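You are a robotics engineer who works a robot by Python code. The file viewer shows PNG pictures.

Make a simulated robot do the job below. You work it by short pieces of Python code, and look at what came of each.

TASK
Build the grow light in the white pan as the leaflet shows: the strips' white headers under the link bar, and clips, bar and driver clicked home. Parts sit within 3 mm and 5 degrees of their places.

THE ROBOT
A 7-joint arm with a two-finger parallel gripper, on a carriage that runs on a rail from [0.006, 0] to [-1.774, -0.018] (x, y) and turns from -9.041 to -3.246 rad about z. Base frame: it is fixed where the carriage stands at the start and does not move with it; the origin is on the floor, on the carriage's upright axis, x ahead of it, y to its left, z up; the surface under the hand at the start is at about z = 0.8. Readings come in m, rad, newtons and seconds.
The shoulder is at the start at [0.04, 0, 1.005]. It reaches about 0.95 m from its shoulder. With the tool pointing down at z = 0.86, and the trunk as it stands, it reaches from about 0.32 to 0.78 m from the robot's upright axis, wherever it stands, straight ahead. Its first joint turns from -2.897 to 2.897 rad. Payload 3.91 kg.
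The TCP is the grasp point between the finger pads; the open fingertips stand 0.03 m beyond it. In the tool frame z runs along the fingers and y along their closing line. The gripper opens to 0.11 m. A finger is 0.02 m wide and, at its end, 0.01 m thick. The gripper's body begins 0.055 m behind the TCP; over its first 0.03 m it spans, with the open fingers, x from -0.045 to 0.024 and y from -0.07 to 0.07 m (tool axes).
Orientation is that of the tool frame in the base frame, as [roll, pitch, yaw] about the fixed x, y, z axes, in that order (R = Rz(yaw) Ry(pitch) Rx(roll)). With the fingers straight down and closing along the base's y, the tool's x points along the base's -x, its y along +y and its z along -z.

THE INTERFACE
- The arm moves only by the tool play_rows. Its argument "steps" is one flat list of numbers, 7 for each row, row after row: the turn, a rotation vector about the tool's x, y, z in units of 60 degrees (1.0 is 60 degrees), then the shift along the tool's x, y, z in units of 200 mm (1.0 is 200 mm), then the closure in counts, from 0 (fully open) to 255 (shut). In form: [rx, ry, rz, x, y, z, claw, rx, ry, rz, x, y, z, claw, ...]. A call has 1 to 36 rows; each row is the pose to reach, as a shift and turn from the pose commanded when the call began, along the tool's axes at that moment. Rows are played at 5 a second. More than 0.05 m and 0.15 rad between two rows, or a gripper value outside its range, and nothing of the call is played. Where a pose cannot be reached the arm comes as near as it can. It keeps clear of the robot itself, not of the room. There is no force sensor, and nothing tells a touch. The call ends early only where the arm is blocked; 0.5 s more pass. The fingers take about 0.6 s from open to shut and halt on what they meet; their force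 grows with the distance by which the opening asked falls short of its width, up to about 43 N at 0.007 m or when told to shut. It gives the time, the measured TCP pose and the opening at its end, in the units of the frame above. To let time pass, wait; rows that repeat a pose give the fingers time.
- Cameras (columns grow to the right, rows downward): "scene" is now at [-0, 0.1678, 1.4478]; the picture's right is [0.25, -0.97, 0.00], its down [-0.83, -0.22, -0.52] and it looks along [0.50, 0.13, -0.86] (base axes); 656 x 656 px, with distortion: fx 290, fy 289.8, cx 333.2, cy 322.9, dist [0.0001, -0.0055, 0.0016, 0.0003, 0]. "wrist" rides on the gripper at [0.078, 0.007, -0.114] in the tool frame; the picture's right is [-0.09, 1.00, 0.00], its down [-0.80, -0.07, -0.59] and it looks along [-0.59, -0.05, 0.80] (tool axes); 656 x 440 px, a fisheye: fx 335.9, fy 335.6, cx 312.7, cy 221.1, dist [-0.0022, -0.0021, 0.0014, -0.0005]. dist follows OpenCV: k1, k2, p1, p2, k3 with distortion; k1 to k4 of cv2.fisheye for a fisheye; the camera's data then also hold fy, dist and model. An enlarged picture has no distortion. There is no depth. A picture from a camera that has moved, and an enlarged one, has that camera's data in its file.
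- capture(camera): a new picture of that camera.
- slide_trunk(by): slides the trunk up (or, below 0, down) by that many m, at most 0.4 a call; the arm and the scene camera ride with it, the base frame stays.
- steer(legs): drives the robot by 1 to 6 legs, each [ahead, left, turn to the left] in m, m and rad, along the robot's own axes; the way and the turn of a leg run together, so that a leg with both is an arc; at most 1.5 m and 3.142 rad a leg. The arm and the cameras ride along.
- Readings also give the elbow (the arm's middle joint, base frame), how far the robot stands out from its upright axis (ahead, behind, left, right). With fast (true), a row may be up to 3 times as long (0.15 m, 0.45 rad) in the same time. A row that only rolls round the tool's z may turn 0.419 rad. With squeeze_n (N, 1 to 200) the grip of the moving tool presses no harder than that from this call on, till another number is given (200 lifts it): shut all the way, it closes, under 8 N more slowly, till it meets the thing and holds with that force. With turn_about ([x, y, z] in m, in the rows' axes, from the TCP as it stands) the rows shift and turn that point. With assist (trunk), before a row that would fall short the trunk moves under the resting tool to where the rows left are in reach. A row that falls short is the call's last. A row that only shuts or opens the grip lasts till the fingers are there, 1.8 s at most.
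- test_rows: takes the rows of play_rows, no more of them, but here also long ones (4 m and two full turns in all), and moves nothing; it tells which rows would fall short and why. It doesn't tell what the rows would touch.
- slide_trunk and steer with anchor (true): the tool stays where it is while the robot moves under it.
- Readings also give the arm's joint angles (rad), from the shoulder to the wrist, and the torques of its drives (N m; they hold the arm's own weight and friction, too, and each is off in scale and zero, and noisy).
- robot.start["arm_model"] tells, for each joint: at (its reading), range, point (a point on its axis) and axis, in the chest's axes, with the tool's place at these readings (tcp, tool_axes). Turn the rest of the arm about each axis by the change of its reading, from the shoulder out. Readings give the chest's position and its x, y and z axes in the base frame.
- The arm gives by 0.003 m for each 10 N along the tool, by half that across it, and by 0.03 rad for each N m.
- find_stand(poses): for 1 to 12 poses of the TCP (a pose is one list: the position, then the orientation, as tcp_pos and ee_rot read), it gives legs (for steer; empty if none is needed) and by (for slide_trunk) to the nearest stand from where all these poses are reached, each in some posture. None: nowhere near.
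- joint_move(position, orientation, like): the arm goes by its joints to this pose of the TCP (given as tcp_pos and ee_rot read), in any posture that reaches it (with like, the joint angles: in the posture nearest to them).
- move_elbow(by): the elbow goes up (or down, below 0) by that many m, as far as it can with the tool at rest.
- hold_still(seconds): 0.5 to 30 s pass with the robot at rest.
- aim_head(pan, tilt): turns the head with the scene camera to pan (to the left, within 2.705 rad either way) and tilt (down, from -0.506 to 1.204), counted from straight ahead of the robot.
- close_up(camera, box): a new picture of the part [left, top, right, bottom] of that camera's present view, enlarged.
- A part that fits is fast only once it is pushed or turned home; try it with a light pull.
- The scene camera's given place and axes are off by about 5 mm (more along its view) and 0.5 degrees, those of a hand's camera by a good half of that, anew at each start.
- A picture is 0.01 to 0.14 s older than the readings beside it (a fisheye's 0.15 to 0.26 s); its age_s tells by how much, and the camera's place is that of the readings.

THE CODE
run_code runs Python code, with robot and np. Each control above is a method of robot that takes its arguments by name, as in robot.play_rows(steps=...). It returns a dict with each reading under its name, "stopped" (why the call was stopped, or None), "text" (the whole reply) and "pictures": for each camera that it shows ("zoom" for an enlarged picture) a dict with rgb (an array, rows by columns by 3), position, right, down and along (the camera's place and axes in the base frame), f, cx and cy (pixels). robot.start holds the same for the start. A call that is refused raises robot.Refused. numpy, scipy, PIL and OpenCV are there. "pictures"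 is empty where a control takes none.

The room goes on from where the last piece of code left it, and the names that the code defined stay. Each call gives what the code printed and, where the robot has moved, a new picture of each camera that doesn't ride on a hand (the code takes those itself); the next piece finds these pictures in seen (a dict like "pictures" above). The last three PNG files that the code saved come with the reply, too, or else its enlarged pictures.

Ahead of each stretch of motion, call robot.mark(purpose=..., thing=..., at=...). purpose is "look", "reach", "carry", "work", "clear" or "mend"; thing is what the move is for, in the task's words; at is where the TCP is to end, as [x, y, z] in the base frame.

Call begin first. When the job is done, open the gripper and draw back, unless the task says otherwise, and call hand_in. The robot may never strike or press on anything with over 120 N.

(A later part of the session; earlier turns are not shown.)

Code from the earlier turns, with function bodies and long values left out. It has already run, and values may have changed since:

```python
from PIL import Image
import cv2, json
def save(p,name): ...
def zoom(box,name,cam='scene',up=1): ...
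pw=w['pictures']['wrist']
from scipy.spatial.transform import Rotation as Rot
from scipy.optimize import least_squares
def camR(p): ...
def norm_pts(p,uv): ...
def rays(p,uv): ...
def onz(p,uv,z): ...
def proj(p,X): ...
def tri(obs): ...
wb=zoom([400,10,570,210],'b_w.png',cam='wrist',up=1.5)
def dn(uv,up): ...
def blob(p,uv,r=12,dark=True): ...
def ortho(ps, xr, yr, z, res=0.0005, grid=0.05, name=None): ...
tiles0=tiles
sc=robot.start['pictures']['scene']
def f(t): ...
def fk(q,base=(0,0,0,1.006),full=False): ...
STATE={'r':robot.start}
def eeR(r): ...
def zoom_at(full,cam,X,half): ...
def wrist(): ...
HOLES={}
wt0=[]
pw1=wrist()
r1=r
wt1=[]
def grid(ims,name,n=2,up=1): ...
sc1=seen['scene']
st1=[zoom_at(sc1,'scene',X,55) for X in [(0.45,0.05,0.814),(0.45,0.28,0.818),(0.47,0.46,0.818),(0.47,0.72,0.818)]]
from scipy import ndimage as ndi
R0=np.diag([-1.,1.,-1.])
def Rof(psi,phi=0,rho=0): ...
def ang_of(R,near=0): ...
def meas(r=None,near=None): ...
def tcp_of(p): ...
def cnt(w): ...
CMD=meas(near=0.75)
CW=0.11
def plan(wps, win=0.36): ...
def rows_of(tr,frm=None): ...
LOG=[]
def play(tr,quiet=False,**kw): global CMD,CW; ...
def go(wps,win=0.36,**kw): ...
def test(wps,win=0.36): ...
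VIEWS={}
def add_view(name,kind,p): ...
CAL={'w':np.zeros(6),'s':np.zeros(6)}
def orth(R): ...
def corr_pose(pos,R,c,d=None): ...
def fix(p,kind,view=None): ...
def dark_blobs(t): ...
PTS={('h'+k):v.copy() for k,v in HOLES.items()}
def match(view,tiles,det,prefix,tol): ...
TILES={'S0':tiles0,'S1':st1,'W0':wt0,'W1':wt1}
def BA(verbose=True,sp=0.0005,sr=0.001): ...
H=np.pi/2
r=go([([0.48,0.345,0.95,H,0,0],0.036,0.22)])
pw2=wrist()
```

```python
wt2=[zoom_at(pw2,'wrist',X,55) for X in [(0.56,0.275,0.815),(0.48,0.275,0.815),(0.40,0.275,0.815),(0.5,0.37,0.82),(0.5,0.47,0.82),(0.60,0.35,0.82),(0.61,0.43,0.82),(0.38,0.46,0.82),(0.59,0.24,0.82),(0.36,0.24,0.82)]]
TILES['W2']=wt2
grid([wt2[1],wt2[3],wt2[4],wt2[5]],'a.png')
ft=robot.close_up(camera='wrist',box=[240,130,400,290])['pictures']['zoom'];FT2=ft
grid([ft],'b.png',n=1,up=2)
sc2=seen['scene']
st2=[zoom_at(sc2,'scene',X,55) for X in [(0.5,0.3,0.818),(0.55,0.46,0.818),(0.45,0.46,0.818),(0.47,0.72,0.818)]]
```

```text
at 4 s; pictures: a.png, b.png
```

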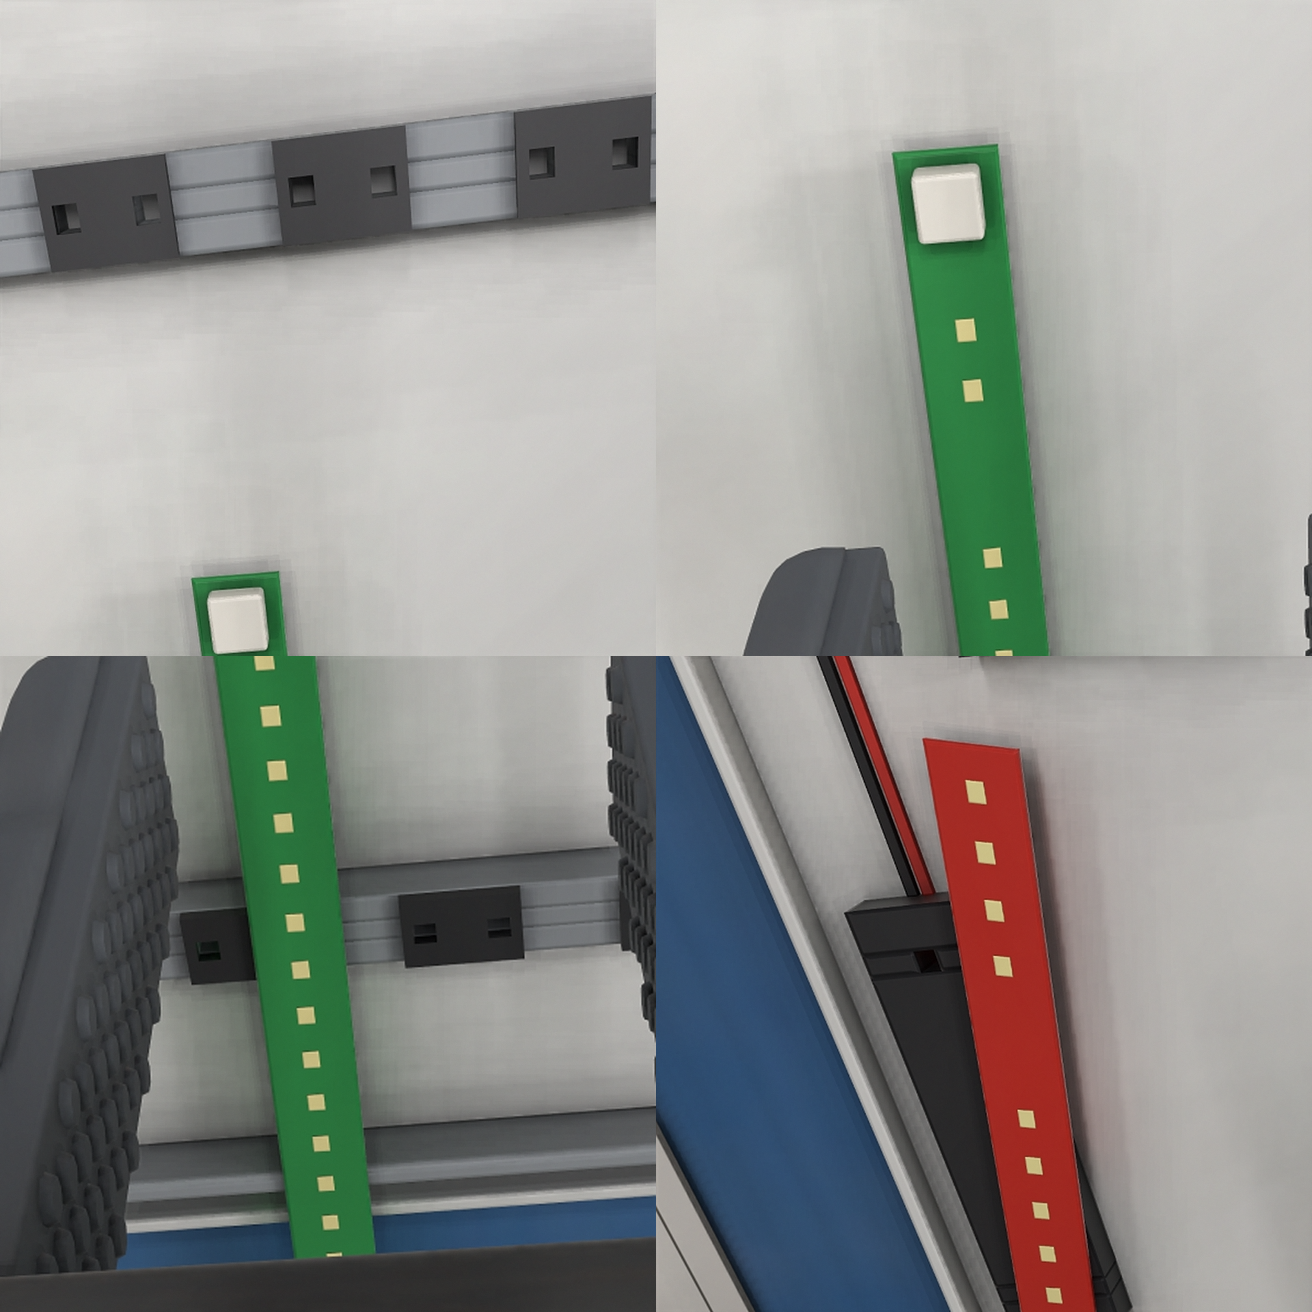

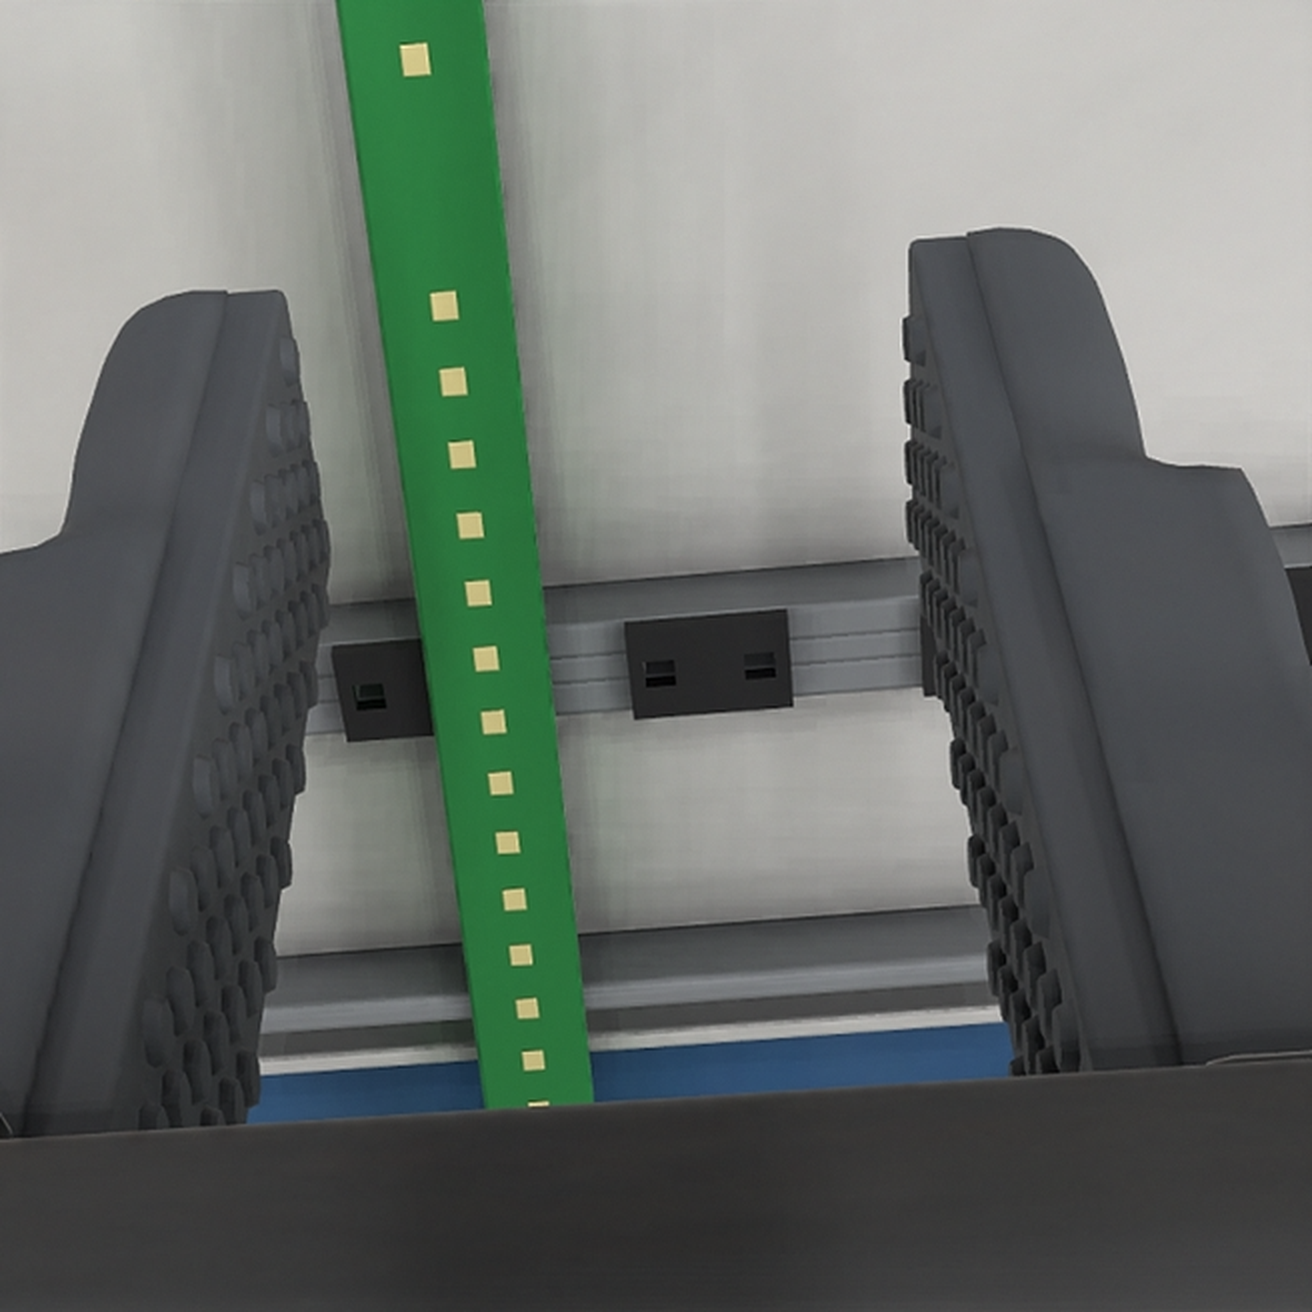

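```python
def led_blobs(t):
    a=t['rgb'].astype(float);R_,G,B=a[...,0],a[...,1],a[...,2]
    y=np.minimum(R_,G)
    m=(y>135)&(y-B>22)&(abs(R_-G)<32)
    L,n=ndi.label(m);out=[]
    sat=(a.max(2)-a.min(2))/(a.max(2)+1)
    for i,s in enumerate(ndi.find_objects(L)):
        mm=L[s]==i+1;ar=mm.sum();h,w=mm.shape
        if ar<6 or ar>9000 or ar<0.35*h*w or max(h,w)>3*min(h,w): continue
        if s[0].start<5 or s[1].start<5 or s[0].stop>a.shape[0]-5 or s[1].stop>a.shape[1]-5: continue
        sl=(slice(s[0].start-4,s[0].stop+4),slice(s[1].start-4,s[1].stop+4))
        ring=np.ones(y[sl].shape,bool);ring[1:-1,1:-1]=False
        if np.mean(y[sl][ring]<105)<0.9 or np.median(sat[sl][ring])<0.5: continue
        lo=np.median(y[sl][ring]);hi=np.percentile(y[s][mm],70)
        wgt=np.clip(((y[sl]-lo)/(hi-lo)-0.3)/0.4,0,1);yy,xx=np.mgrid[sl]
        out.append([(wgt*xx).sum()/wgt.sum(),(wgt*yy).sum()/wgt.sum()])
    return np.array(out).reshape(-1,2)
def leds_on(tiles,kind,view,z):
    out=[]
    for t in tiles:
        B=led_blobs(t)
        if len(B): out+=list(onz(fix(t,kind,view),B,z))
    res=[]
    for X in out:
        if all(np.linalg.norm(X-Y)>0.003 for Y in res): res.append(X)
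    return np.array(res)
L0=leds_on(tiles0,'s','S0',0.817)
sel={'G':(abs(L0[:,0]-0.507)<0.012)&(L0[:,1]<0.63)&(L0[:,1]>0.3),'R0':(L0[:,0]>0.585)&(L0[:,0]<0.66)&(L0[:,1]<0.6)&(L0[:,1]>0.29),
'B1':abs(L0[:,1]-0.645)<0.012,'RA':abs(L0[:,1]-0.76)<0.012,'RB':abs(L0[:,1]-0.798)<0.012,'B2':L0[:,1]>0.82}
hd={'G':(0.5,0.33),'R0':(0.65,0.58),'B1':(0.63,0.645),'RA':(0.63,0.76),'RB':(0.33,0.8),'B2':(0.31,0.83)}
for k,m in sel.items():
    P=L0[m];d=np.linalg.norm(P[:,:2]-hd[k],axis=1);P=P[d.argsort()]
    print(k,len(P),P[0].round(4),P[-1].round(4),(np.linalg.norm(P-P[0],axis=1)*1000).round(1))
    if len(P)==22:
        for i,X in enumerate(P): PTS['L%s_%d'%(k,i)]=X
```

```text
G 22 [0.5069 0.3638 0.817 ] [0.511  0.6151 0.817 ] [  0.   10.   40.2  50.2  60.3  70.3  80.4  90.4 100.5 110.5 120.6 130.7
 140.7 150.8 160.8 170.9 181.  191.  221.2 231.2 241.3 251.3]
R0 22 [0.644  0.5505 0.817 ] [0.5989 0.3071 0.817 ] [  0.    9.9  39.4  49.3  59.1  69.   78.9  88.8  98.6 108.5 118.4 128.4
 138.3 148.2 158.1 168.  177.9 187.9 217.7 227.7 237.7 247.6]
B1 22 [0.6039 0.6452 0.817 ] [0.3524 0.6422 0.817 ] [  0.   10.   40.3  50.3  60.4  70.5  80.6  90.6 100.7 110.8 120.8 130.9
 140.9 151.  161.1 171.1 181.2 191.2 221.4 231.5 241.4 251.5]
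RA 22 [0.6029 0.7598 0.817 ] [0.3513 0.7569 0.817 ] [  0.   10.1  40.3  50.4  60.5  70.5  80.6  90.7 100.7 110.8 120.8 130.9
 141.  151.1 161.2 171.2 181.2 191.3 221.5 231.6 241.6 251.7]
RB 22 [0.371  0.7953 0.817 ] [0.6227 0.7983 0.817 ] [  0.   10.1  40.3  50.3  60.3  70.5  80.5  90.6 100.7 110.7 120.8 130.8
 140.9 151.  161.  171.2 181.2 191.3 221.5 231.6 241.6 251.7]
B2 22 [0.3417 0.8286 0.817 ] [0.5867 0.8437 0.817 ] [  0.    9.8  39.2  49.   58.9  68.7  78.5  88.3  98.2 107.9 117.8 127.6
 137.4 147.2 157.  166.8 176.7 186.5 215.9 225.9 235.6 245.5]
at 4 s; pictures: none, as the robot has not moved
```

```python
LS=np.array([0,10]+list(range(40,200,10))+[220,230,240,250])/1000
cS=fix(tiles0[0],'s','S0')['position']
for k in sel:
    P=np.array([PTS['L%s_%d'%(k,i)] for i in range(22)]);s=0.25/np.linalg.norm(P[-1]-P[0])
    for i in range(22): PTS['L%s_%d'%(k,i)]=cS+(P[i]-cS)*s
TILES['S1']=st1+st2
for v in ['S0','S1','W0','W1','W2']: print(v,match(v,TILES[v],led_blobs,'L',0.0042))
CONS=[]
for k in sel: CONS+=[('d','L%s_0'%k,'L%s_21'%k,0.25),('d','L%s_2'%k,'L%s_12'%k,0.10)]
CONS+=[('d','ha0','ha5',0.135),('d','ha0','hd0',0.126),('z','ha0','he0',0),('z','ha0','hd0',0),('z','ha0','ha5',0),('z','LB1_0','LB1_21',0),('z','LB1_0','LRB_21',0),('z','LB2_0','LB2_21',0)]
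def BA(verbose=True,sp=0.0005,sr=0.001):
    vs=list(VIEWS);ks=[k for k in PTS if sum(k in VIEWS[v]['obs'] for v in vs)>=2];ki={k:i for i,k in enumerate(ks)}
    x0=np.r_[CAL['w'],CAL['s'],np.concatenate([VIEWS[v]['d'] for v in vs]),np.concatenate([PTS[k] for k in ks])]
    o=12+6*len(vs)
    idx={v:[ki[k] for k in VIEWS[v]['obs'] if k in ki] for v in vs}
    ob={v:np.array([VIEWS[v]['obs'][k] for k in VIEWS[v]['obs'] if k in ki]).reshape(-1,2) for v in vs}
    cons=[(t,ki[a],ki[b],d) for t,a,b,d in CONS if a in ki and b in ki]
    def res(x,split=False):
        X=x[o:].reshape(-1,3);out=[x[:6]/np.array([.003,.003,.004,.005,.005,.005]),x[6:12]/np.array([.005,.005,.008,.009,.009,.009])];per={}
        for i,v in enumerate(vs):
            V=VIEWS[v];d=x[12+6*i:18+6*i]
            out.append(d/np.array([sp]*3+[sr]*3))
            p,R=corr_pose(V['pos'],V['R'],x[:6] if V['kind']=='w' else x[6:12],d)
            c=(X[idx[v]]-p)@R;c=c/np.linalg.norm(c,axis=1,keepdims=True)
            u=np.c_[ob[v],np.ones(len(ob[v]))];u/=np.linalg.norm(u,axis=1,keepdims=True)
            e=np.cross(c,u);per[v]=e
            out.append((e/(0.0003 if V['kind']=='w' else 0.00015)).ravel())
        cr=np.array([((np.linalg.norm(X[a]-X[b])-d) if t=='d' else X[a,2]-X[b,2])/0.0001 for t,a,b,d in cons]);per['c']=cr
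        return per if split else np.concatenate(out+[cr])
    r=least_squares(res,x0,x_scale=0.001,loss='soft_l1',f_scale=2.0,max_nfev=25)
    x=r.x;CAL['w']=x[:6];CAL['s']=x[6:12]
    for i,v in enumerate(vs): VIEWS[v]['d']=x[12+6*i:18+6*i]
    for k in ks: PTS[k]=x[o+3*ki[k]:o+3*ki[k]+3]
    if verbose:
        cov=np.linalg.inv(r.jac.T@r.jac);sd=np.sqrt(np.diag(cov))
        print('w',(CAL['w']*1000).round(2),'+-',(sd[:6]*1000).round(2));print('s',(CAL['s']*1000).round(2),'+-',(sd[6:12]*1000).round(2))
        per=res(x,True)
        for v in vs: print(v,len(idx[v]),'rms mrad %.2f'%(np.sqrt((per[v]**2).sum(1).mean())*1000 if len(idx[v]) else 0),(VIEWS[v]['d']*1000).round(2))
        print('cons',per['c'].round(1))
BA()
for k in sel: print(k,PTS['L%s_0'%k].round(4),PTS['L%s_10'%k].round(4),PTS['L%s_21'%k].round(4))
print(PTS['ha0'])
```

```text
S0 132
S1 132
W0 30
W1 10
W2 15
w [-1.52 -2.01 -1.53 -0.49  5.6  -1.24] +- [0.93 2.12 2.82 1.82 2.24 2.95]
s [ 4.52 -6.73  4.55 -3.82 -5.22  3.24] +- [1.06 2.06 3.02 1.35 2.01 3.08]
S0 154 rms mrad 0.08 [ 1.03  0.75 -0.64 -1.33  0.72 -0.26]
S1 148 rms mrad 0.11 [-0.04 -2.11  0.66  1.65  0.36  0.25]
W0 50 rms mrad 0.82 [-2.46 -0.52 -2.06 -0.03 -9.68 -0.28]
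W1 29 rms mrad 0.68 [ 0.51  1.1   1.15 -1.96  1.9   1.04]
W2 15 rms mrad 0.09 [-0.21  0.03  0.13  0.03  0.22 -0.5 ]
cons [ 0.   0.   0.1 -0.   0.1  0.   0.1  0.   0.1  0.   0.2  0.  -0.8 -0.3
 -0.6  0.  -0.1  0.   0.  -0.2]
G [0.5037 0.3633 0.8199] [0.5051 0.4834 0.8204] [0.5063 0.6133 0.8213]
R0 [0.6447 0.5528 0.8145] [0.6256 0.4366 0.8124] [0.5973 0.3074 0.8174]
B1 [0.5997 0.6442 0.8198] [0.4794 0.6428 0.8202] [0.3497 0.642  0.8198]
RA [0.5988 0.7591 0.8195] [0.4795 0.7589 0.8187] [0.3488 0.7574 0.8192]
RB [0.3681 0.7954 0.8197] [0.489  0.7972 0.8188] [0.6181 0.7972 0.8198]
B2 [0.3472 0.8458 0.8038] [0.4683 0.8543 0.8023] [0.5968 0.86   0.8038]
[0.38159345 0.11304056 0.81540463]
at 4 s; pictures: none, as the robot has not moved
```

```python
for v in ['W0','W1','W2']:
    for k in list(VIEWS[v]['obs']):
        if k.startswith('L') and not (k.startswith('LG')): del VIEWS[v]['obs'][k]
    VIEWS[v]['d']*=0
    print(v,[k for k in VIEWS[v]['obs'] if k[0]=='L'])
BA()
for k in sel: print(k,PTS['L%s_0'%k].round(4),PTS['L%s_10'%k].round(4),PTS['L%s_21'%k].round(4))
```

```text
W0 ['LG_0', 'LG_1', 'LG_2', 'LG_3', 'LG_4', 'LG_5', 'LG_6', 'LG_7', 'LG_8', 'LG_9', 'LG_10', 'LG_11', 'LG_12', 'LG_14', 'LG_15']
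W1 ['LG_0', 'LG_1', 'LG_2', 'LG_3', 'LG_4', 'LG_5']
W2 ['LG_0', 'LG_1', 'LG_2', 'LG_3', 'LG_4', 'LG_5', 'LG_6', 'LG_7', 'LG_8', 'LG_9', 'LG_10', 'LG_11', 'LG_12', 'LG_13', 'LG_14']
w [ 0.26 -0.04 -0.16  5.02  3.5  -2.7 ] +- [0.81 2.02 2.7  1.24 1.81 2.42]
s [ 0.95 -5.06  7.84 -2.62 -1.06  1.82] +- [0.79 1.89 2.86 1.15 1.6  2.55]
S0 154 rms mrad 0.04 [ 0.18  0.52 -0.08 -0.11  0.16 -0.04]
S1 148 rms mrad 0.04 [ 0.23 -0.46  0.08  0.17  0.    0.03]
W0 35 rms mrad 0.12 [-0.18 -0.82 -0.2   0.28 -0.06  0.35]
W1 25 rms mrad 0.08 [-0.29  0.97  0.33 -0.16 -0.08  0.96]
W2 15 rms mrad 0.08 [ 0.05 -0.11 -0.12 -0.18 -0.04 -1.24]
cons [-0.1 -0.6 -0.  -0.   0.2 -0.   0.   0.  -0.   0.   0.2  0.  -0.1 -0.2
  0.  -0.   0.2  0.2  0.1 -0.2]
G [0.5031 0.3642 0.8189] [0.5046 0.4841 0.8191] [0.5065 0.6142 0.819 ]
R0 [0.6438 0.5531 0.8138] [0.6207 0.4355 0.8157] [0.5951 0.3079 0.8183]
B1 [0.599  0.6444 0.8185] [0.4785 0.6426 0.8192] [0.349  0.6417 0.8185]
RA [0.5984 0.7591 0.8179] [0.4784 0.7581 0.8177] [0.3484 0.7569 0.8174]
RB [0.3673 0.7942 0.8184] [0.4879 0.796  0.8179] [0.6173 0.7968 0.8185]
B2 [0.3467 0.8445 0.8022] [0.4672 0.8528 0.8013] [0.5963 0.8594 0.8023]
at 4 s; pictures: none, as the robot has not moved
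```

```python
for v in ['W0','W1','W2']: print(v,match(v,TILES[v],led_blobs,'L',0.002))
BA()
for k in ['G','R0']: print(k,PTS['L%s_0'%k].round(4),PTS['L%s_10'%k].round(4),PTS['L%s_21'%k].round(4))
def FT(v): return sorted([fix(t,VIEWS[v]['kind'],v) for t in TILES[v]],key=lambda t:t['f'])
def bright(a,g=0.6): return (255*(a/255.)**g).astype(np.uint8)
ims=[bright(ortho(FT(v),(0.345,0.605),(0.215,0.295),0.8145,res=0.0002,grid=None)) for v in ['W2','W1','S0']]
g=np.hstack(ims)
for x in np.arange(0.35,0.6,0.01):
    vv=int(round((0.605-x)/0.0002));cv2.line(g,(0,vv),(15,vv),(255,0,0),1);cv2.putText(g,'%.2f'%x,(16,vv+4),0,0.4,(255,0,0),1)
Image.fromarray(g).save('a.png')
```

```text
W0 36
W1 10
W2 34
w [ 0.84  0.32  0.1   5.89  3.26 -3.52] +- [0.75 2.01 2.69 0.98 1.76 2.31]
s [ 0.72 -4.62  8.3  -2.38 -1.06  0.88] +- [0.76 1.84 2.85 1.01 1.56 2.47]
S0 154 rms mrad 0.04 [ 0.03  0.57 -0.09 -0.04 -0.1  -0.07]
S1 148 rms mrad 0.05 [ 0.38 -0.36  0.08 -0.06  0.13  0.07]
W0 56 rms mrad 0.13 [-0.07 -0.87 -0.07  0.37  0.4   0.64]
W1 29 rms mrad 0.08 [-0.33  0.83  0.13  0.21 -0.31  1.06]
W2 34 rms mrad 0.07 [-0.   -0.14 -0.06 -0.17 -0.26 -1.88]
cons [-0.  -0.5 -0.  -0.   0.2 -0.   0.   0.  -0.   0.   0.2  0.  -0.1 -0.4
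  0.1 -0.1  0.2  0.2  0.1 -0.2]
G [0.5028 0.3645 0.8187] [0.5043 0.4844 0.8188] [0.5061 0.6145 0.8187]
R0 [0.644  0.5539 0.813 ] [0.6207 0.436  0.8152] [0.5957 0.3086 0.8172]
at 4 s; pictures: a.png
```

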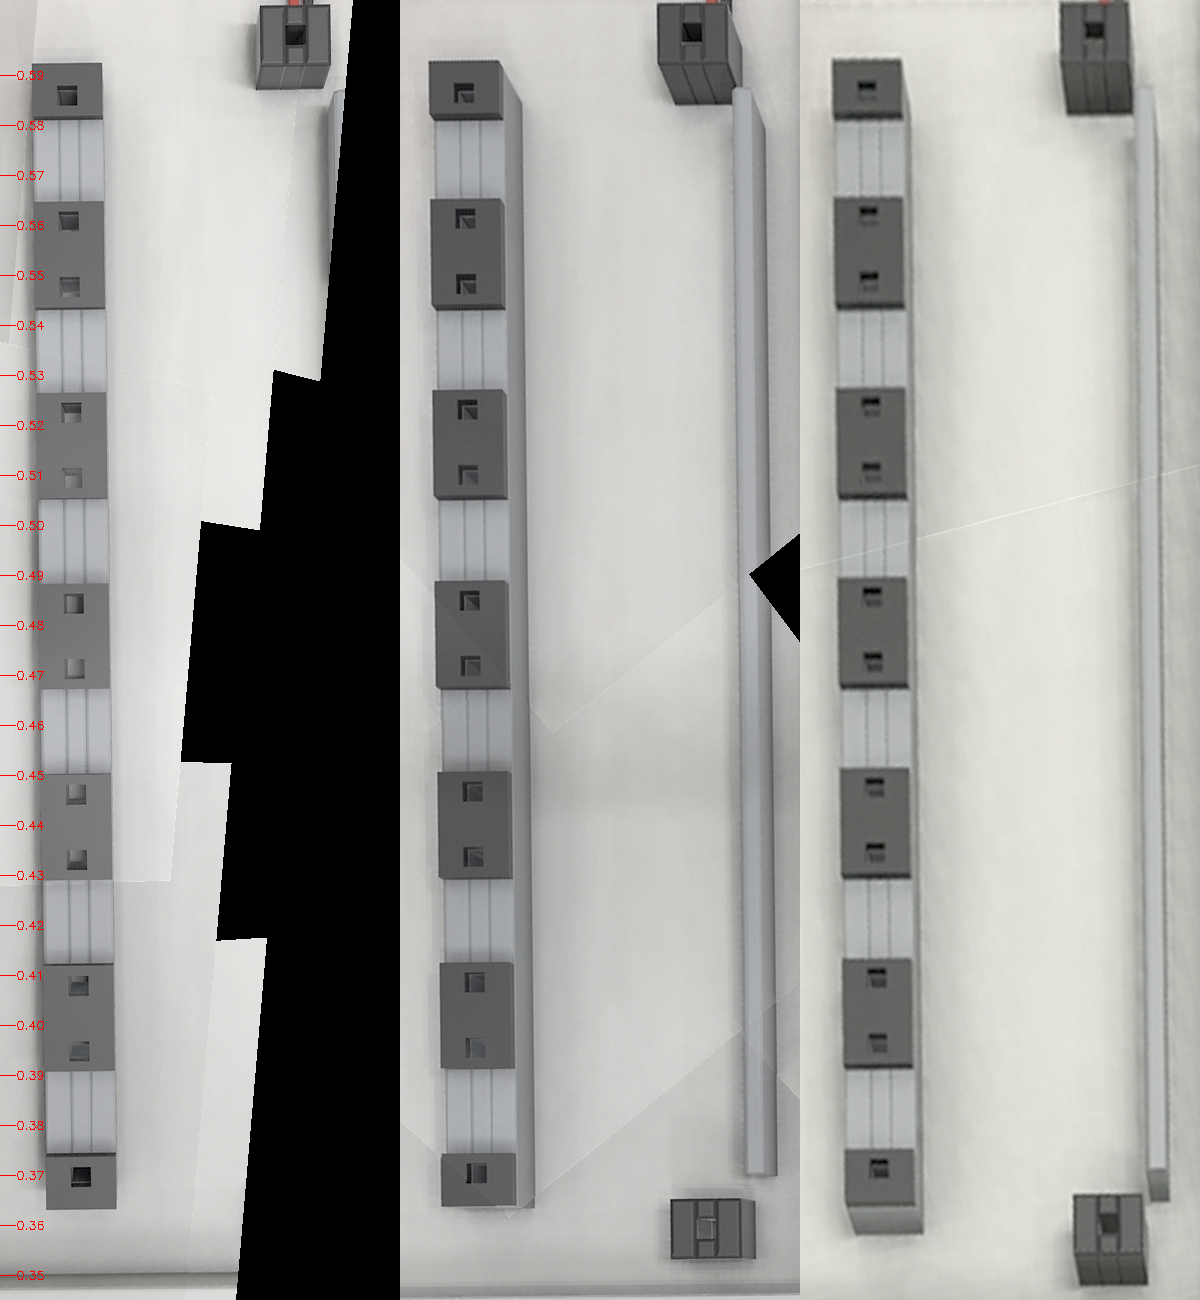

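```python
prs=[(robot.start,pw),(r1,pw1),(LOG[-1][2],pw2)]
CT_p=np.mean([eeR(a).T@(b['position']-a['tcp_pos']) for a,b in prs],0)
CT_R=orth(np.mean([eeR(a).T@camR(b) for a,b in prs],0))
print(CT_p,[ (eeR(a).T@(b['position']-a['tcp_pos'])).round(5) for a,b in prs])
def in_tool(t):
    q=dict(t);p,R=corr_pose(CT_p,CT_R,CAL['w']);q['position']=p;q['right'],q['down'],q['along']=R.T;return q
def on_plane(p,uv,ax,val):
    d=rays(p,uv);t=(val-p['position'][ax])/d[:,ax];return p['position']+d*t[:,None]
T=in_tool(FT2)
print(on_plane(T,dn([(283,290),(910,241),(228,292),(968,235)],2),2,0.03).round(4))
print('pad near edge',on_plane(T,dn([(270,335),(100,1120),(925,275),(1085,1060)],2),0,0.01).round(4))
print('pad far tip',on_plane(T,dn([(327,545),(908,520)],2),2,0.028).round(4))
def samp(t,uv):
    g=t.setdefault('_g',None)
    if g is None: g=t['_g']=t['rgb'].astype(np.float32)
    uv=uv.astype(np.float32)
    return cv2.remap(g,uv[...,0],uv[...,1],cv2.INTER_LINEAR,borderMode=cv2.BORDER_CONSTANT,borderValue=(np.nan,)*3)
def edge_obs(t,A,B,out,fn,rng,minc,n=7,trim=0.2):
    # segment A-B, 'out' a 3D outward direction; fn(rgb) is high outside. returns pixel points on the edge
    if min((A-t['position'])@t['along'],(B-t['position'])@t['along'])<0.03: return None
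    s=np.linspace(trim,1-trim,n);P=A+(B-A)*s[:,None];uv=proj(t,P)
    if uv.min()<3 or uv.max()>652: return None
    d=uv[-1]-uv[0];L=np.linalg.norm(d)
    if L<2: return None
    d/=L;nn=np.array([-d[1],d[0]]);o=proj(t,P[n//2]+out*0.001)-uv[n//2]
    if nn@o<0: nn=-nn
    dep=(P[n//2]-t['position'])@t['along'];R_=max(rng*t['f']/dep,3)
    k=np.arange(-R_-3,R_+3.01,0.5)
    pr=fn(samp(t,uv[:,None,:]+k[None,:,None]*nn))
    if np.isnan(pr).any(): return None
    m=ndi.gaussian_filter1d(pr.mean(0),1.5);gr=np.gradient(m);j=6+gr[6:-6].argmax()
    lo,hi=max(j-6,0),min(j+6,len(m)-1)
    if m[hi]-m[lo]<minc or j<=6 or j>=len(m)-7: return None
    if (pr[:,hi]-pr[:,lo]).min()<0.3*minc: return None
    w_=np.clip(gr[j-4:j+5]-0.3*gr[j],0,None);e=(w_*k[j-4:j+5]).sum()/w_.sum()
    return uv.mean(0)+nn*e
gray=lambda a:a.mean(-1)
# pan frame: origin = centre between the rails and slots; u along the rails
PAN=dict(x=0.4795,y=0.3685,yaw=0.0135,zt=0.816,zb=0.8145,pitch=0.038,slot=0.017,bw=0.014,rs=0.18,end=0.1145)
def pan2b(P,pan=None):
    pan=pan or PAN;P=np.array(P,float);c,s=np.cos(pan['yaw']),np.sin(pan['yaw'])
    return np.stack([pan['x']+c*P[...,0]-s*P[...,1],pan['y']+s*P[...,0]+c*P[...,1],P[...,2]],-1)
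def block_edge(e,cam,pan):
    side,i,f=e;p=pan['pitch'];v=side*pan['rs']/2;hw=pan['bw']/2
    u0=(i-3.5)*p+pan['slot']/2 if i>0 else -pan['end'];u1=(i-2.5)*p-pan['slot']/2 if i<6 else pan['end']
    A,B,o={0:((u0,v-hw),(u0,v+hw),(-1,0)),1:((u1,v-hw),(u1,v+hw),(1,0)),2:((u0,v-hw),(u1,v-hw),(0,-1)),3:((u0,v+hw),(u1,v+hw),(0,1))}[f]
    A=pan2b([*A,pan['zt']],pan);B=pan2b([*B,pan['zt']],pan);o=pan2b([*o,0],pan)-pan2b([0,0,0],pan)
    if (cam-A)@o>0: A[2]=B[2]=pan['zb']
    return A,B,o
def pan_edges(view,rng=0.0012,tiles=None):
    V=VIEWS[view];ob={}
    for t in (tiles or FT(view)):
        for side in(-1,1):
            for i in range(7):
                for f in range(4):
                    A,B,o=block_edge((side,i,f),t['position'],PAN)
                    uv=edge_obs(t,A,B,o,gray,rng,22)
                    if uv is not None: ob[(side,i,f)]=norm_pts(t,uv)[0]
    V['edges']=ob;return len(ob)
def edge_res(view,pan,d=None):
    V=VIEWS[view];p,R=corr_pose(V['pos'],V['R'],CAL[V['kind']],V['d'] if d is None else d);out=[]
    for e,n in V['edges'].items():
        A,B,o=block_edge(e,p,pan);ray=R@np.r_[n,1];N=np.cross(B-A,ray);N/=np.linalg.norm(N)
        out.append((p-A)@N*np.sign(N@o))
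    return np.array(out)
def fit_pan(views,keys):
    def f(x):
        pan=dict(PAN);pan.update(zip(keys,x));return np.concatenate([edge_res(v,pan) for v in views])/0.0001
    r=least_squares(f,[PAN[k] for k in keys],x_scale=0.001,loss='soft_l1');PAN.update(zip(keys,r.x))
    print({k:round(float(v),5) for k,v in PAN.items()},[(v,len(VIEWS[v]['edges']),round(float(np.median(abs(edge_res(v,PAN))))*1000,3)) for v in views])
PAN['x']=0.4767;PAN['y']=0.3705
vs=['S0','S1','W0','W1','W2']
for it in range(2):
    for v in vs: pan_edges(v,0.002 if it==0 else 0.0008)
    fit_pan(vs,list(PAN))
```

```text
[ 0.07823254  0.00580056 -0.11525371] [array([ 0.0778 ,  0.00658, -0.1143 ]), array([ 0.07808,  0.00496, -0.11575]), array([ 0.07882,  0.00586, -0.11571])]
[[ 0.008  -0.018   0.03  ]
 [ 0.0081  0.0199  0.03  ]
 [ 0.0082 -0.0214  0.03  ]
 [ 0.0082  0.0234  0.03  ]]
pad near edge [[ 0.01   -0.0175  0.0202]
 [ 0.01   -0.0177 -0.0436]
 [ 0.01    0.02    0.0214]
 [ 0.01    0.0192 -0.0437]]
pad far tip [[-0.009  -0.0176  0.028 ]
 [-0.0102  0.0194  0.028 ]]
{'x': 0.47662, 'y': 0.37023, 'yaw': 0.01201, 'zt': 0.81641, 'zb': 0.81433, 'pitch': 0.03797, 'slot': 0.01694, 'bw': 0.01393, 'rs': 0.18, 'end': 0.11393} [('S0', 53, 0.047), ('S1', 53, 0.053), ('W0', 43, 0.064), ('W1', 29, 0.035), ('W2', 39, 0.087)]
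{'x': 0.47663, 'y': 0.37025, 'yaw': 0.01193, 'zt': 0.81643, 'zb': 0.81429, 'pitch': 0.03797, 'slot': 0.01697, 'bw': 0.01383, 'rs': 0.17998, 'end': 0.11391} [('S0', 53, 0.043), ('S1', 53, 0.048), ('W0', 43, 0.058), ('W1', 29, 0.055), ('W2', 37, 0.103)]
at 4 s; pictures: none, as the robot has not moved
```

```python
def crop(t,uv,h=40,up=8):
    u,v=int(uv[0]),int(uv[1]);a=np.pad(t['rgb'],((h,h),(h,h),(0,0)))[v:v+2*h,u:u+2*h]
    return cv2.resize(bright(a,0.7),None,fx=up,fy=up,interpolation=cv2.INTER_CUBIC)
grid([crop(FT2,(470,125)),crop(wb,(85,535)),crop(wt1[4],(525,640)),crop(FT2,(125,150))],'a.png')
print(pw['position'],pw1['position'],pw2['position'])
for a,b in prs:
    P,Rt=fk(np.array(a['joint angles']),base=(*a['chest position'][:2],np.arctan2(a['chest axes'][0][1],a['chest axes'][0][0]),a['chest position'][2]))
    print('fk',P.round(4),'tcp',a['tcp_pos'],'cam->tcp',(b['position']-orth(camR(b))@CT_R.T@np.array([0.078,0.0066,-0.1145])).round(4))
```

```text
[ 0.3498 -0.1383  1.1519] [0.3496 0.1395 1.1521] [0.4745 0.2663 1.097 ]
fk [ 0.4276 -0.1444  1.0391] tcp [0.4276, -0.1449, 1.0376] cam->tcp [ 0.4279 -0.1449  1.0375]
fk [0.4097 0.1901 1.0391] tcp [0.4094, 0.1896, 1.0362] cam->tcp [0.4107 0.1885 1.0376]
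fk [0.4803 0.3464 0.9836] tcp [0.4806, 0.3457, 0.9817] cam->tcp [0.4813 0.3445 0.9827]
at 4 s; pictures: a.png
```

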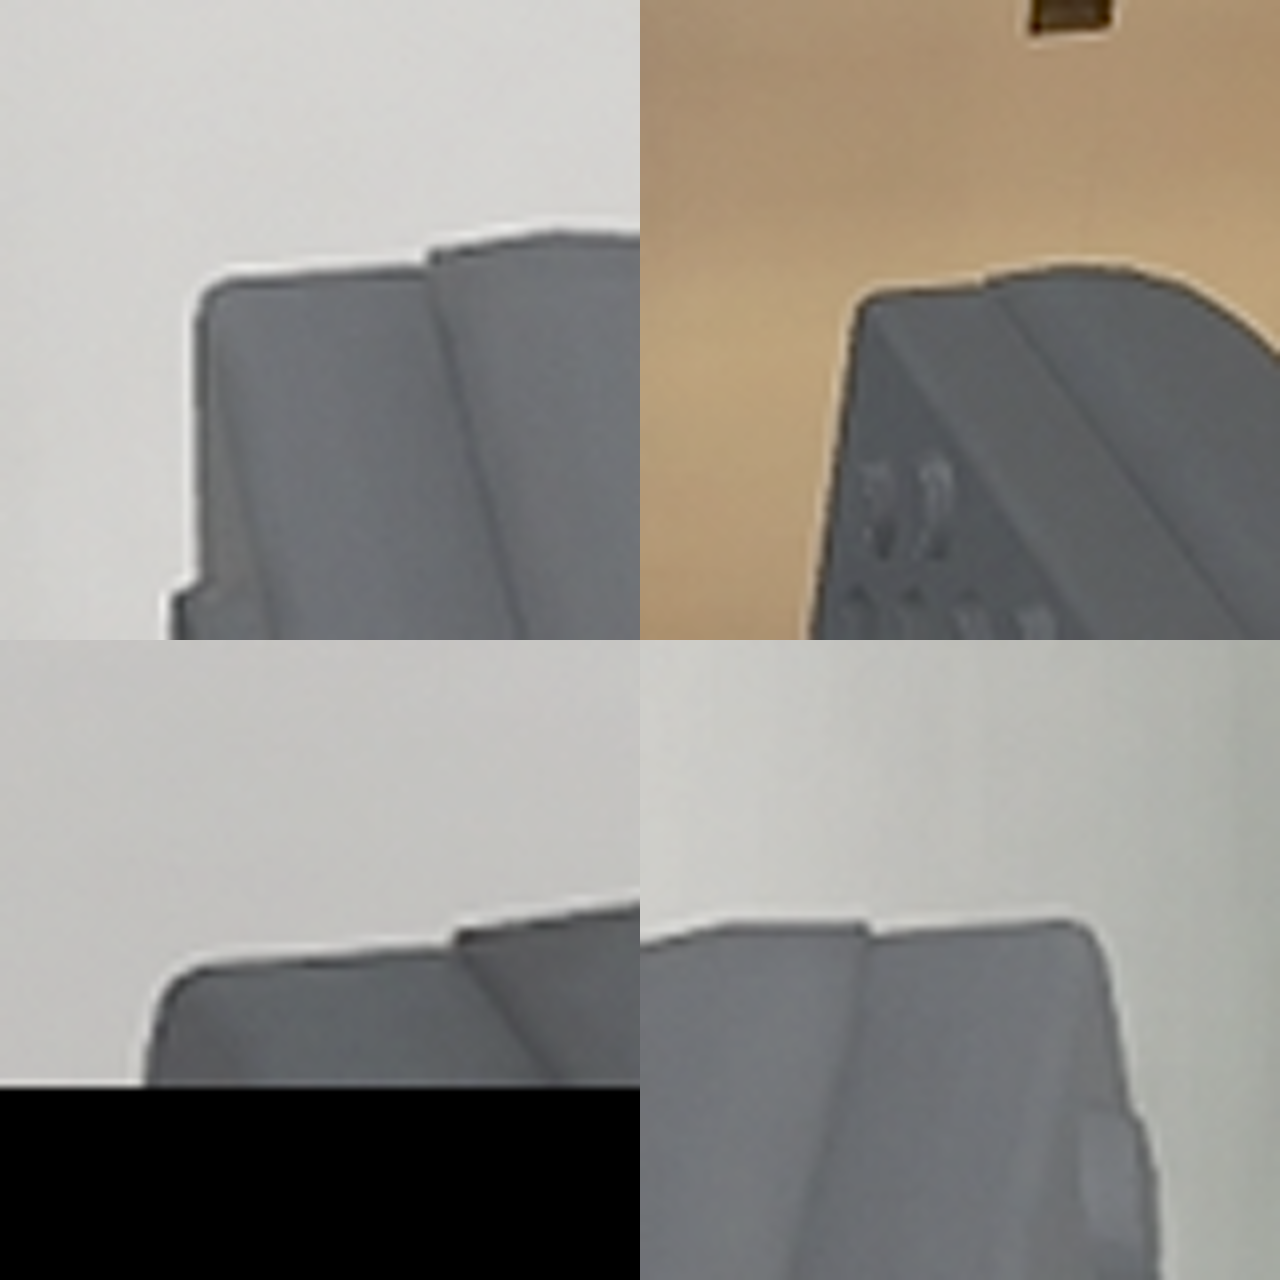

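```python
CT_p=np.array([0.078,0.0066,-0.1145])
def sh(t,dy):
    q=in_tool(t);q['position']=q['position']+[0,dy,0];return q
o=-0.44
X,e=tri([(sh(FT2,-0.018),(483.5+o,118.1+o)),(sh(wb,-0.05505),(88.1+o,530.75+o)),(sh(wt1[4],-0.05505),(541.9+o,638.1+o))]);print(X,e)
XL=on_plane(sh(FT2,0.018),(113.75+o,146.9+o),2,X[2]);print(XL)
```

```text
[0.00859273 0.00593442 0.02927128] [np.float64(7.098658653017753e-07), np.float64(5.0245885371977655e-05), np.float64(5.013476975416679e-05)]
[[ 0.00856624 -0.00235044  0.02927128]]
at 4 s; pictures: none, as the robot has not moved
```

```python
CT_p=np.array([0.078,0.0048,-0.1145])
def b2pan(P):
    P=np.array(P,float);c,s=np.cos(PAN['yaw']),np.sin(PAN['yaw']);dx=P[...,0]-PAN['x'];dy=P[...,1]-PAN['y']
    return np.stack([c*dx+s*dy,-s*dx+c*dy,P[...,2]],-1)
t=fix(wt2[3],'w','W2')
g0=PTS['LG_0'];gd=PTS['LG_21']-g0;gd/=np.linalg.norm(gd);gn=np.cross([0,0,1],gd)
for uv,z in [((893-656,154),0.8183),((998-656,146),0.8183)]:
    X=onz(t,uv,z);print('green end',((X-g0)@gd).round(4),((X-g0)@gn).round(4))
t=fix(wt2[5],'w','W2');r0=PTS['LR0_0'];rd=PTS['LR0_21']-r0;rd/=np.linalg.norm(rd);rn=np.cross([0,0,1],rd)
for uv in [(923-656,738-656),(1019-656,749-656)]:
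    X=onz(t,uv,0.8170);print('red tail',((X-r0)@rd).round(4),((X-r0)@rn).round(4))
ims=[bright(ortho(FT(v),(0.485,0.525),(0.325,0.365),0.825,res=0.0001,grid=0.01),0.9) for v in ['W2','W1','S0']]
ims2=[bright(ortho(FT(v),(0.46,0.50),(0.205,0.245),0.817,res=0.0001,grid=0.01),0.9) for v in ['W0','W1','S0']]
ims3=[bright(ortho(FT(v),(0.46,0.50),(0.495,0.535),0.817,res=0.0001,grid=0.01),0.9) for v in ['W2','S1','S0']]
g=np.vstack([np.hstack([i[:400,:400] for i in x]) for x in (ims,ims2,ims3)])
for k in range(0,1200,100): cv2.line(g,(k,0),(k,1200),(255,255,0),1);cv2.line(g,(0,k),(1200,k),(255,255,0),1)
Image.fromarray(g).save('a.png')
```

```text
green end -0.0274 -0.0078
green end -0.0274 0.008
red tail 0.2575 0.0077
red tail 0.2576 -0.0084
at 4 s; pictures: a.png
```

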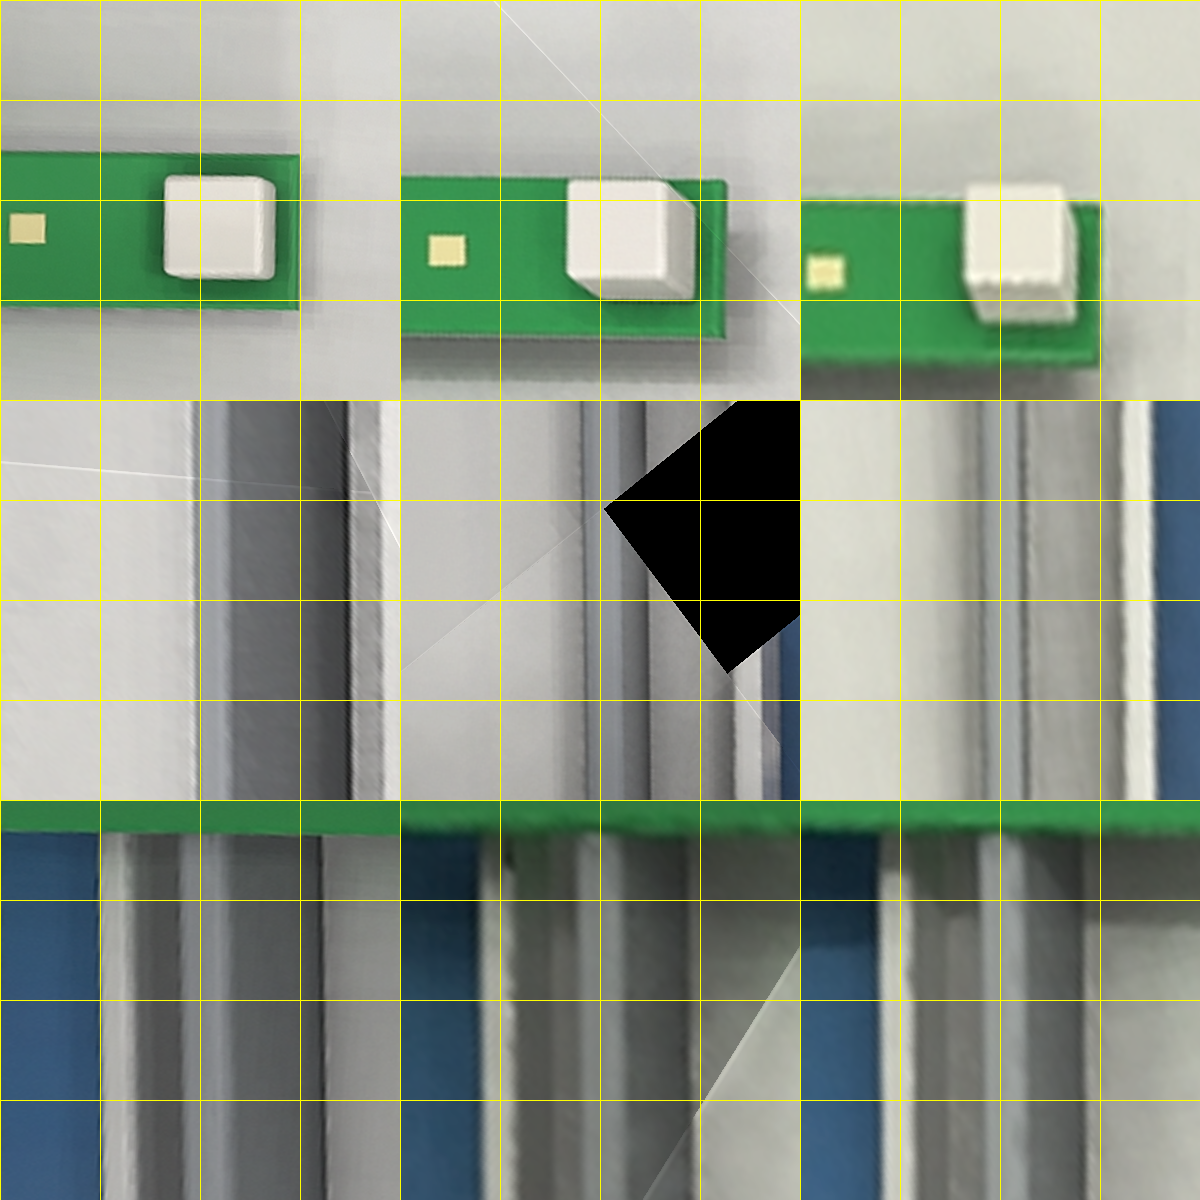

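```python
NV=[2];STAT=[]
def tool_from_cam(p,R):
    pc,Rc=corr_pose(CT_p,CT_R,CAL['w']);Rt=R@Rc.T;pt=p-Rt@pc
    return np.r_[pt+0.03*Rt[:,2],ang_of(Rt,CMD[3])]
def tool_of(view):
    V=VIEWS[view];return tool_from_cam(*corr_pose(V['pos'],V['R'],CAL['w'],V['d']))
def visible(full,X,margin=4):
    if (np.array(X)-full['position'])@full['along']<0.03: return False
    u,v=proj(full,np.array(X,float));return margin<u<656-margin and margin<v<268-(u-100)*0.05
def snap(targets=(),half=55):
    full=wrist();NV[0]+=1;v='W%d'%NV[0];add_view(v,'w',full);VIEWS[v]['full']=full;VIEWS[v]['cmd']=CMD.copy();VIEWS[v]['meas']=meas()
    TILES[v]=[];more(v,targets,half);return v
def more(v,targets,half=55):
    full=VIEWS[v]['full']
    for X in targets:
        if not visible(full,X,-10): continue
        uv=proj(full,np.array(X,float))
        if any(abs(proj(t,np.array(X,float))-328).max()<200 for t in TILES[v]): continue
        TILES[v].append(zoom_at(full,'wrist',X,half))
def rail_targets(): return [pan2b([(i-3)*0.038,s*0.09,0.816]) for s in(-1,1) for i in (3,1,5,0,6,2,4)]
def refit(v,leds=()):
    V=VIEWS[v];ks=[k for k in V['obs'] if k in PTS and k.startswith(tuple(leds))] if leds else []
    def f(d):
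        out=[d/np.array([.001]*3+[.002]*3)]
        if V.get('edges'): out.append(edge_res(v,PAN,d)/0.00012)
        if ks:
            p,R=corr_pose(V['pos'],V['R'],CAL[V['kind']],d)
            u=np.c_[[V['obs'][k] for k in ks],np.ones(len(ks))]@R.T;u/=np.linalg.norm(u,axis=1,keepdims=True)
            out.append(np.cross(np.array([PTS[k] for k in ks])-p,u).ravel()/0.0001)
        return np.concatenate(out)
    r=least_squares(f,V['d'],x_scale=0.001,loss='cauchy');V['d']=r.x
    return len(ks),np.median(abs(r.fun[6:]))*0.11 if len(r.fun)>6 else 0
def locate(v,leds=(),verbose=True,edges=True):
    for rng,tol in((0.0025,0.004),(0.0008,0.0012)):
        n=pan_edges(v,rng) if edges else 0
        if leds:
            VIEWS[v]['obs']={}
            for pre in leds: match(v,TILES[v],dark_blobs if pre=='h' else led_blobs,pre,tol)
        nl,e=refit(v,leds)
    T=tool_of(v);V=VIEWS[v];STAT.append((v,V['cmd'],V['meas'],T))
    if verbose: print(v,'edges',n,'pts',nl,'res mm %.3f'%e,'tool',T.round(4),'-cmd',((T-V['cmd'])*1000).round(1),'-meas',((T-V['meas'])*1000).round(1),'d',(V['d']*1000).round(1))
    return T
def show(v,name='w.png'): Image.fromarray(VIEWS[v]['full']['rgb']).resize((1312,880),Image.LANCZOS).save(name)
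def grip(w,**kw):
    return play([np.r_[CMD,w]],**kw)
T2=tool_of('W2');print('W2 tool-cmd',((T2-CMD)*1000).round(1))
OFF=T2-CMD
psi=np.arctan2(gd[1],gd[0]);G=g0+gd*0.072
tgt=np.r_[G[:2],0.812,psi,0,0]-OFF
robot.mark(purpose='reach',thing='green strip',at=list(tcp_of(tgt)))
up=tgt+[0,0,0.035,0,0,0]
r=go([(up,0.034,0.2),(tgt,None,0.07)])
v=snap(rail_targets()+[G+gd*k for k in(-0.06,-0.03,0,0.03)]);locate(v,('LG','LR0'));show(v)
```

```text
W2 tool-cmd [-0.2 -0.6  2.6 -1.7  1.9 -2.5]
t 6.4 rows 8 cmd [ 0.504   0.4371  0.8094  1.5596 -0.0019  0.0025] meas-cmd mm [1.6 1.4 2.4] mrad [ 2.   2.9 -3. ] grip 0.0338 q [0.073, 0.864, 0.04, 1.323, -0.037, 0.956, -0.829] tau [-0.41, -23.59, -0.08, -7.18, -0.03, -0.14, 0.01]
W3 edges 17 pts 10 res mm 0.014 tool [ 5.0610e-01  4.3890e-01  8.1350e-01  1.5634e+00  1.5000e-03 -8.0000e-04] -cmd [ 2.1  1.8  4.1  3.8  3.4 -3.3] -meas [ 0.5  0.4  1.7  1.8  0.5 -0.2] d [ 1.3  0.6  2.9  1.7 -0.6  0.9]
at 6 s; pictures: scene, w.png
```

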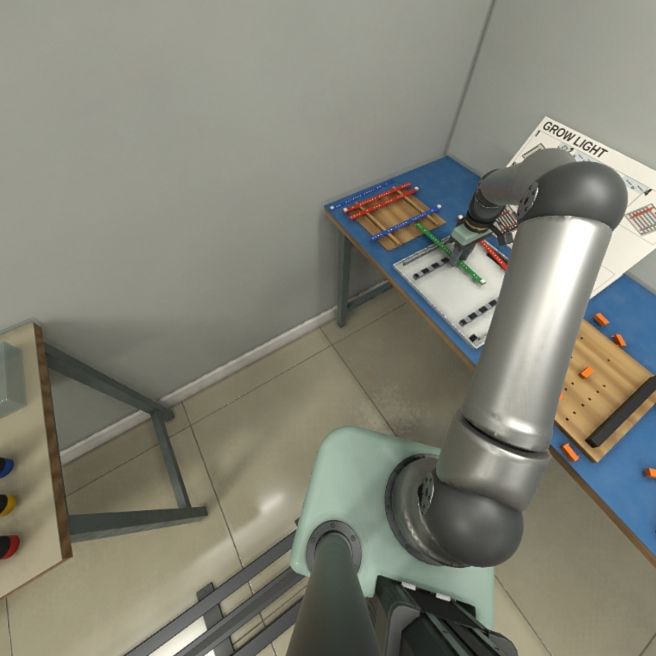

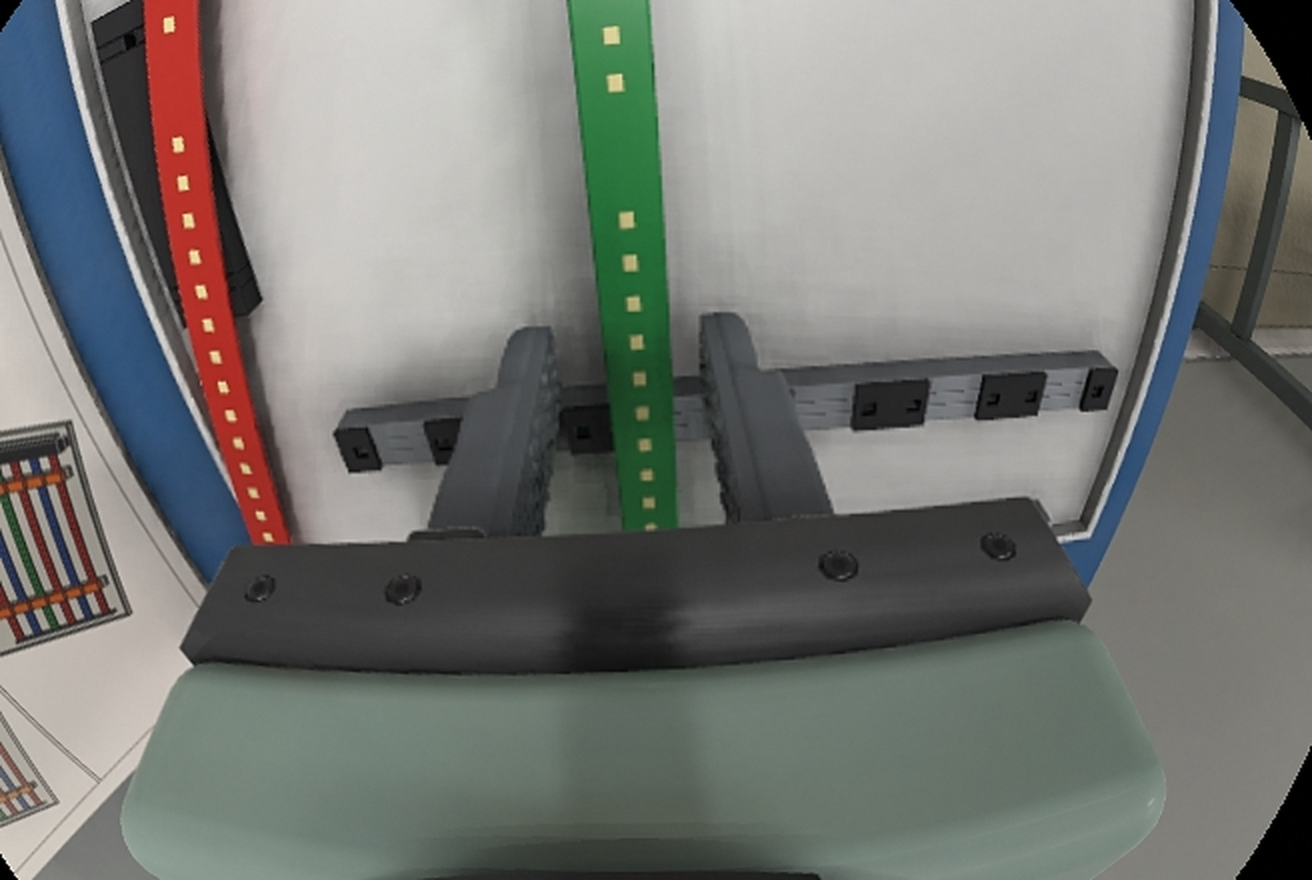

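```python
OFF=STAT[-1][3]-CMD
tgt=np.r_[G[:2],0.812,psi,0,0]-OFF
play([np.r_[tgt,0.022],np.r_[tgt,0.0]],squeeze_n=22)
PSI=PAN['yaw']+H
def slot(k): return (2.5-k)*0.038
pl=np.r_[pan2b([slot(2),0.072-0.115,0.812+0.003]),PSI,0,0]-OFF
robot.mark(purpose='carry',thing='green strip',at=list(tcp_of(pl)))
r=go([(tgt+[0,0,0.016,0,0,0],None,0.07),(pl+[0,0,0.012,0,0,0],None,0.16),(pl,None,0.05)])
def strip_targets(T): 
    R=Rof(*T[3:]);return [T[:3]+R[:,0]*k for k in(0.06,0.03,0,-0.035)]
v=snap(rail_targets()+strip_targets(CMD+OFF));locate(v);show(v)
```

```text
t 8.0 rows 2 cmd [ 0.5016  0.4347  0.8079  1.5541 -0.0034  0.0033] meas-cmd mm [0.3 2.  1.8] mrad [-1.5  1.4 -2.7] grip 0.0153 q [0.072, 0.857, 0.038, 1.34, -0.035, 0.944, -0.819] tau [-0.75, -23.43, -0.36, -7.35, -0.03, -0.03, 0.1]
t 10.1 rows 8 cmd [ 0.494   0.3256  0.8109  1.5789 -0.0034  0.0033] meas-cmd mm [ 1.1 -0.   0.2] mrad [-3.3  0.4 -2.7] grip 0.0152 q [0.223, 0.693, 0.044, 1.662, -0.042, 0.789, -0.976] tau [-0.9, -20.89, -0.14, -6.55, -0.03, -0.14, 0.11]
W4 edges 27 pts 0 res mm 0.030 tool [ 4.9560e-01  3.2560e-01  8.1180e-01  1.5764e+00 -1.4000e-03 -4.0000e-04] -cmd [ 1.5  0.   0.9 -2.5  1.9 -3.7] -meas [ 0.5  0.   0.7  0.8  1.6 -1. ] d [ 1.8  0.8  0.7  0.4 -0.3  1.3]
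at 10 s; pictures: scene, w.png
```

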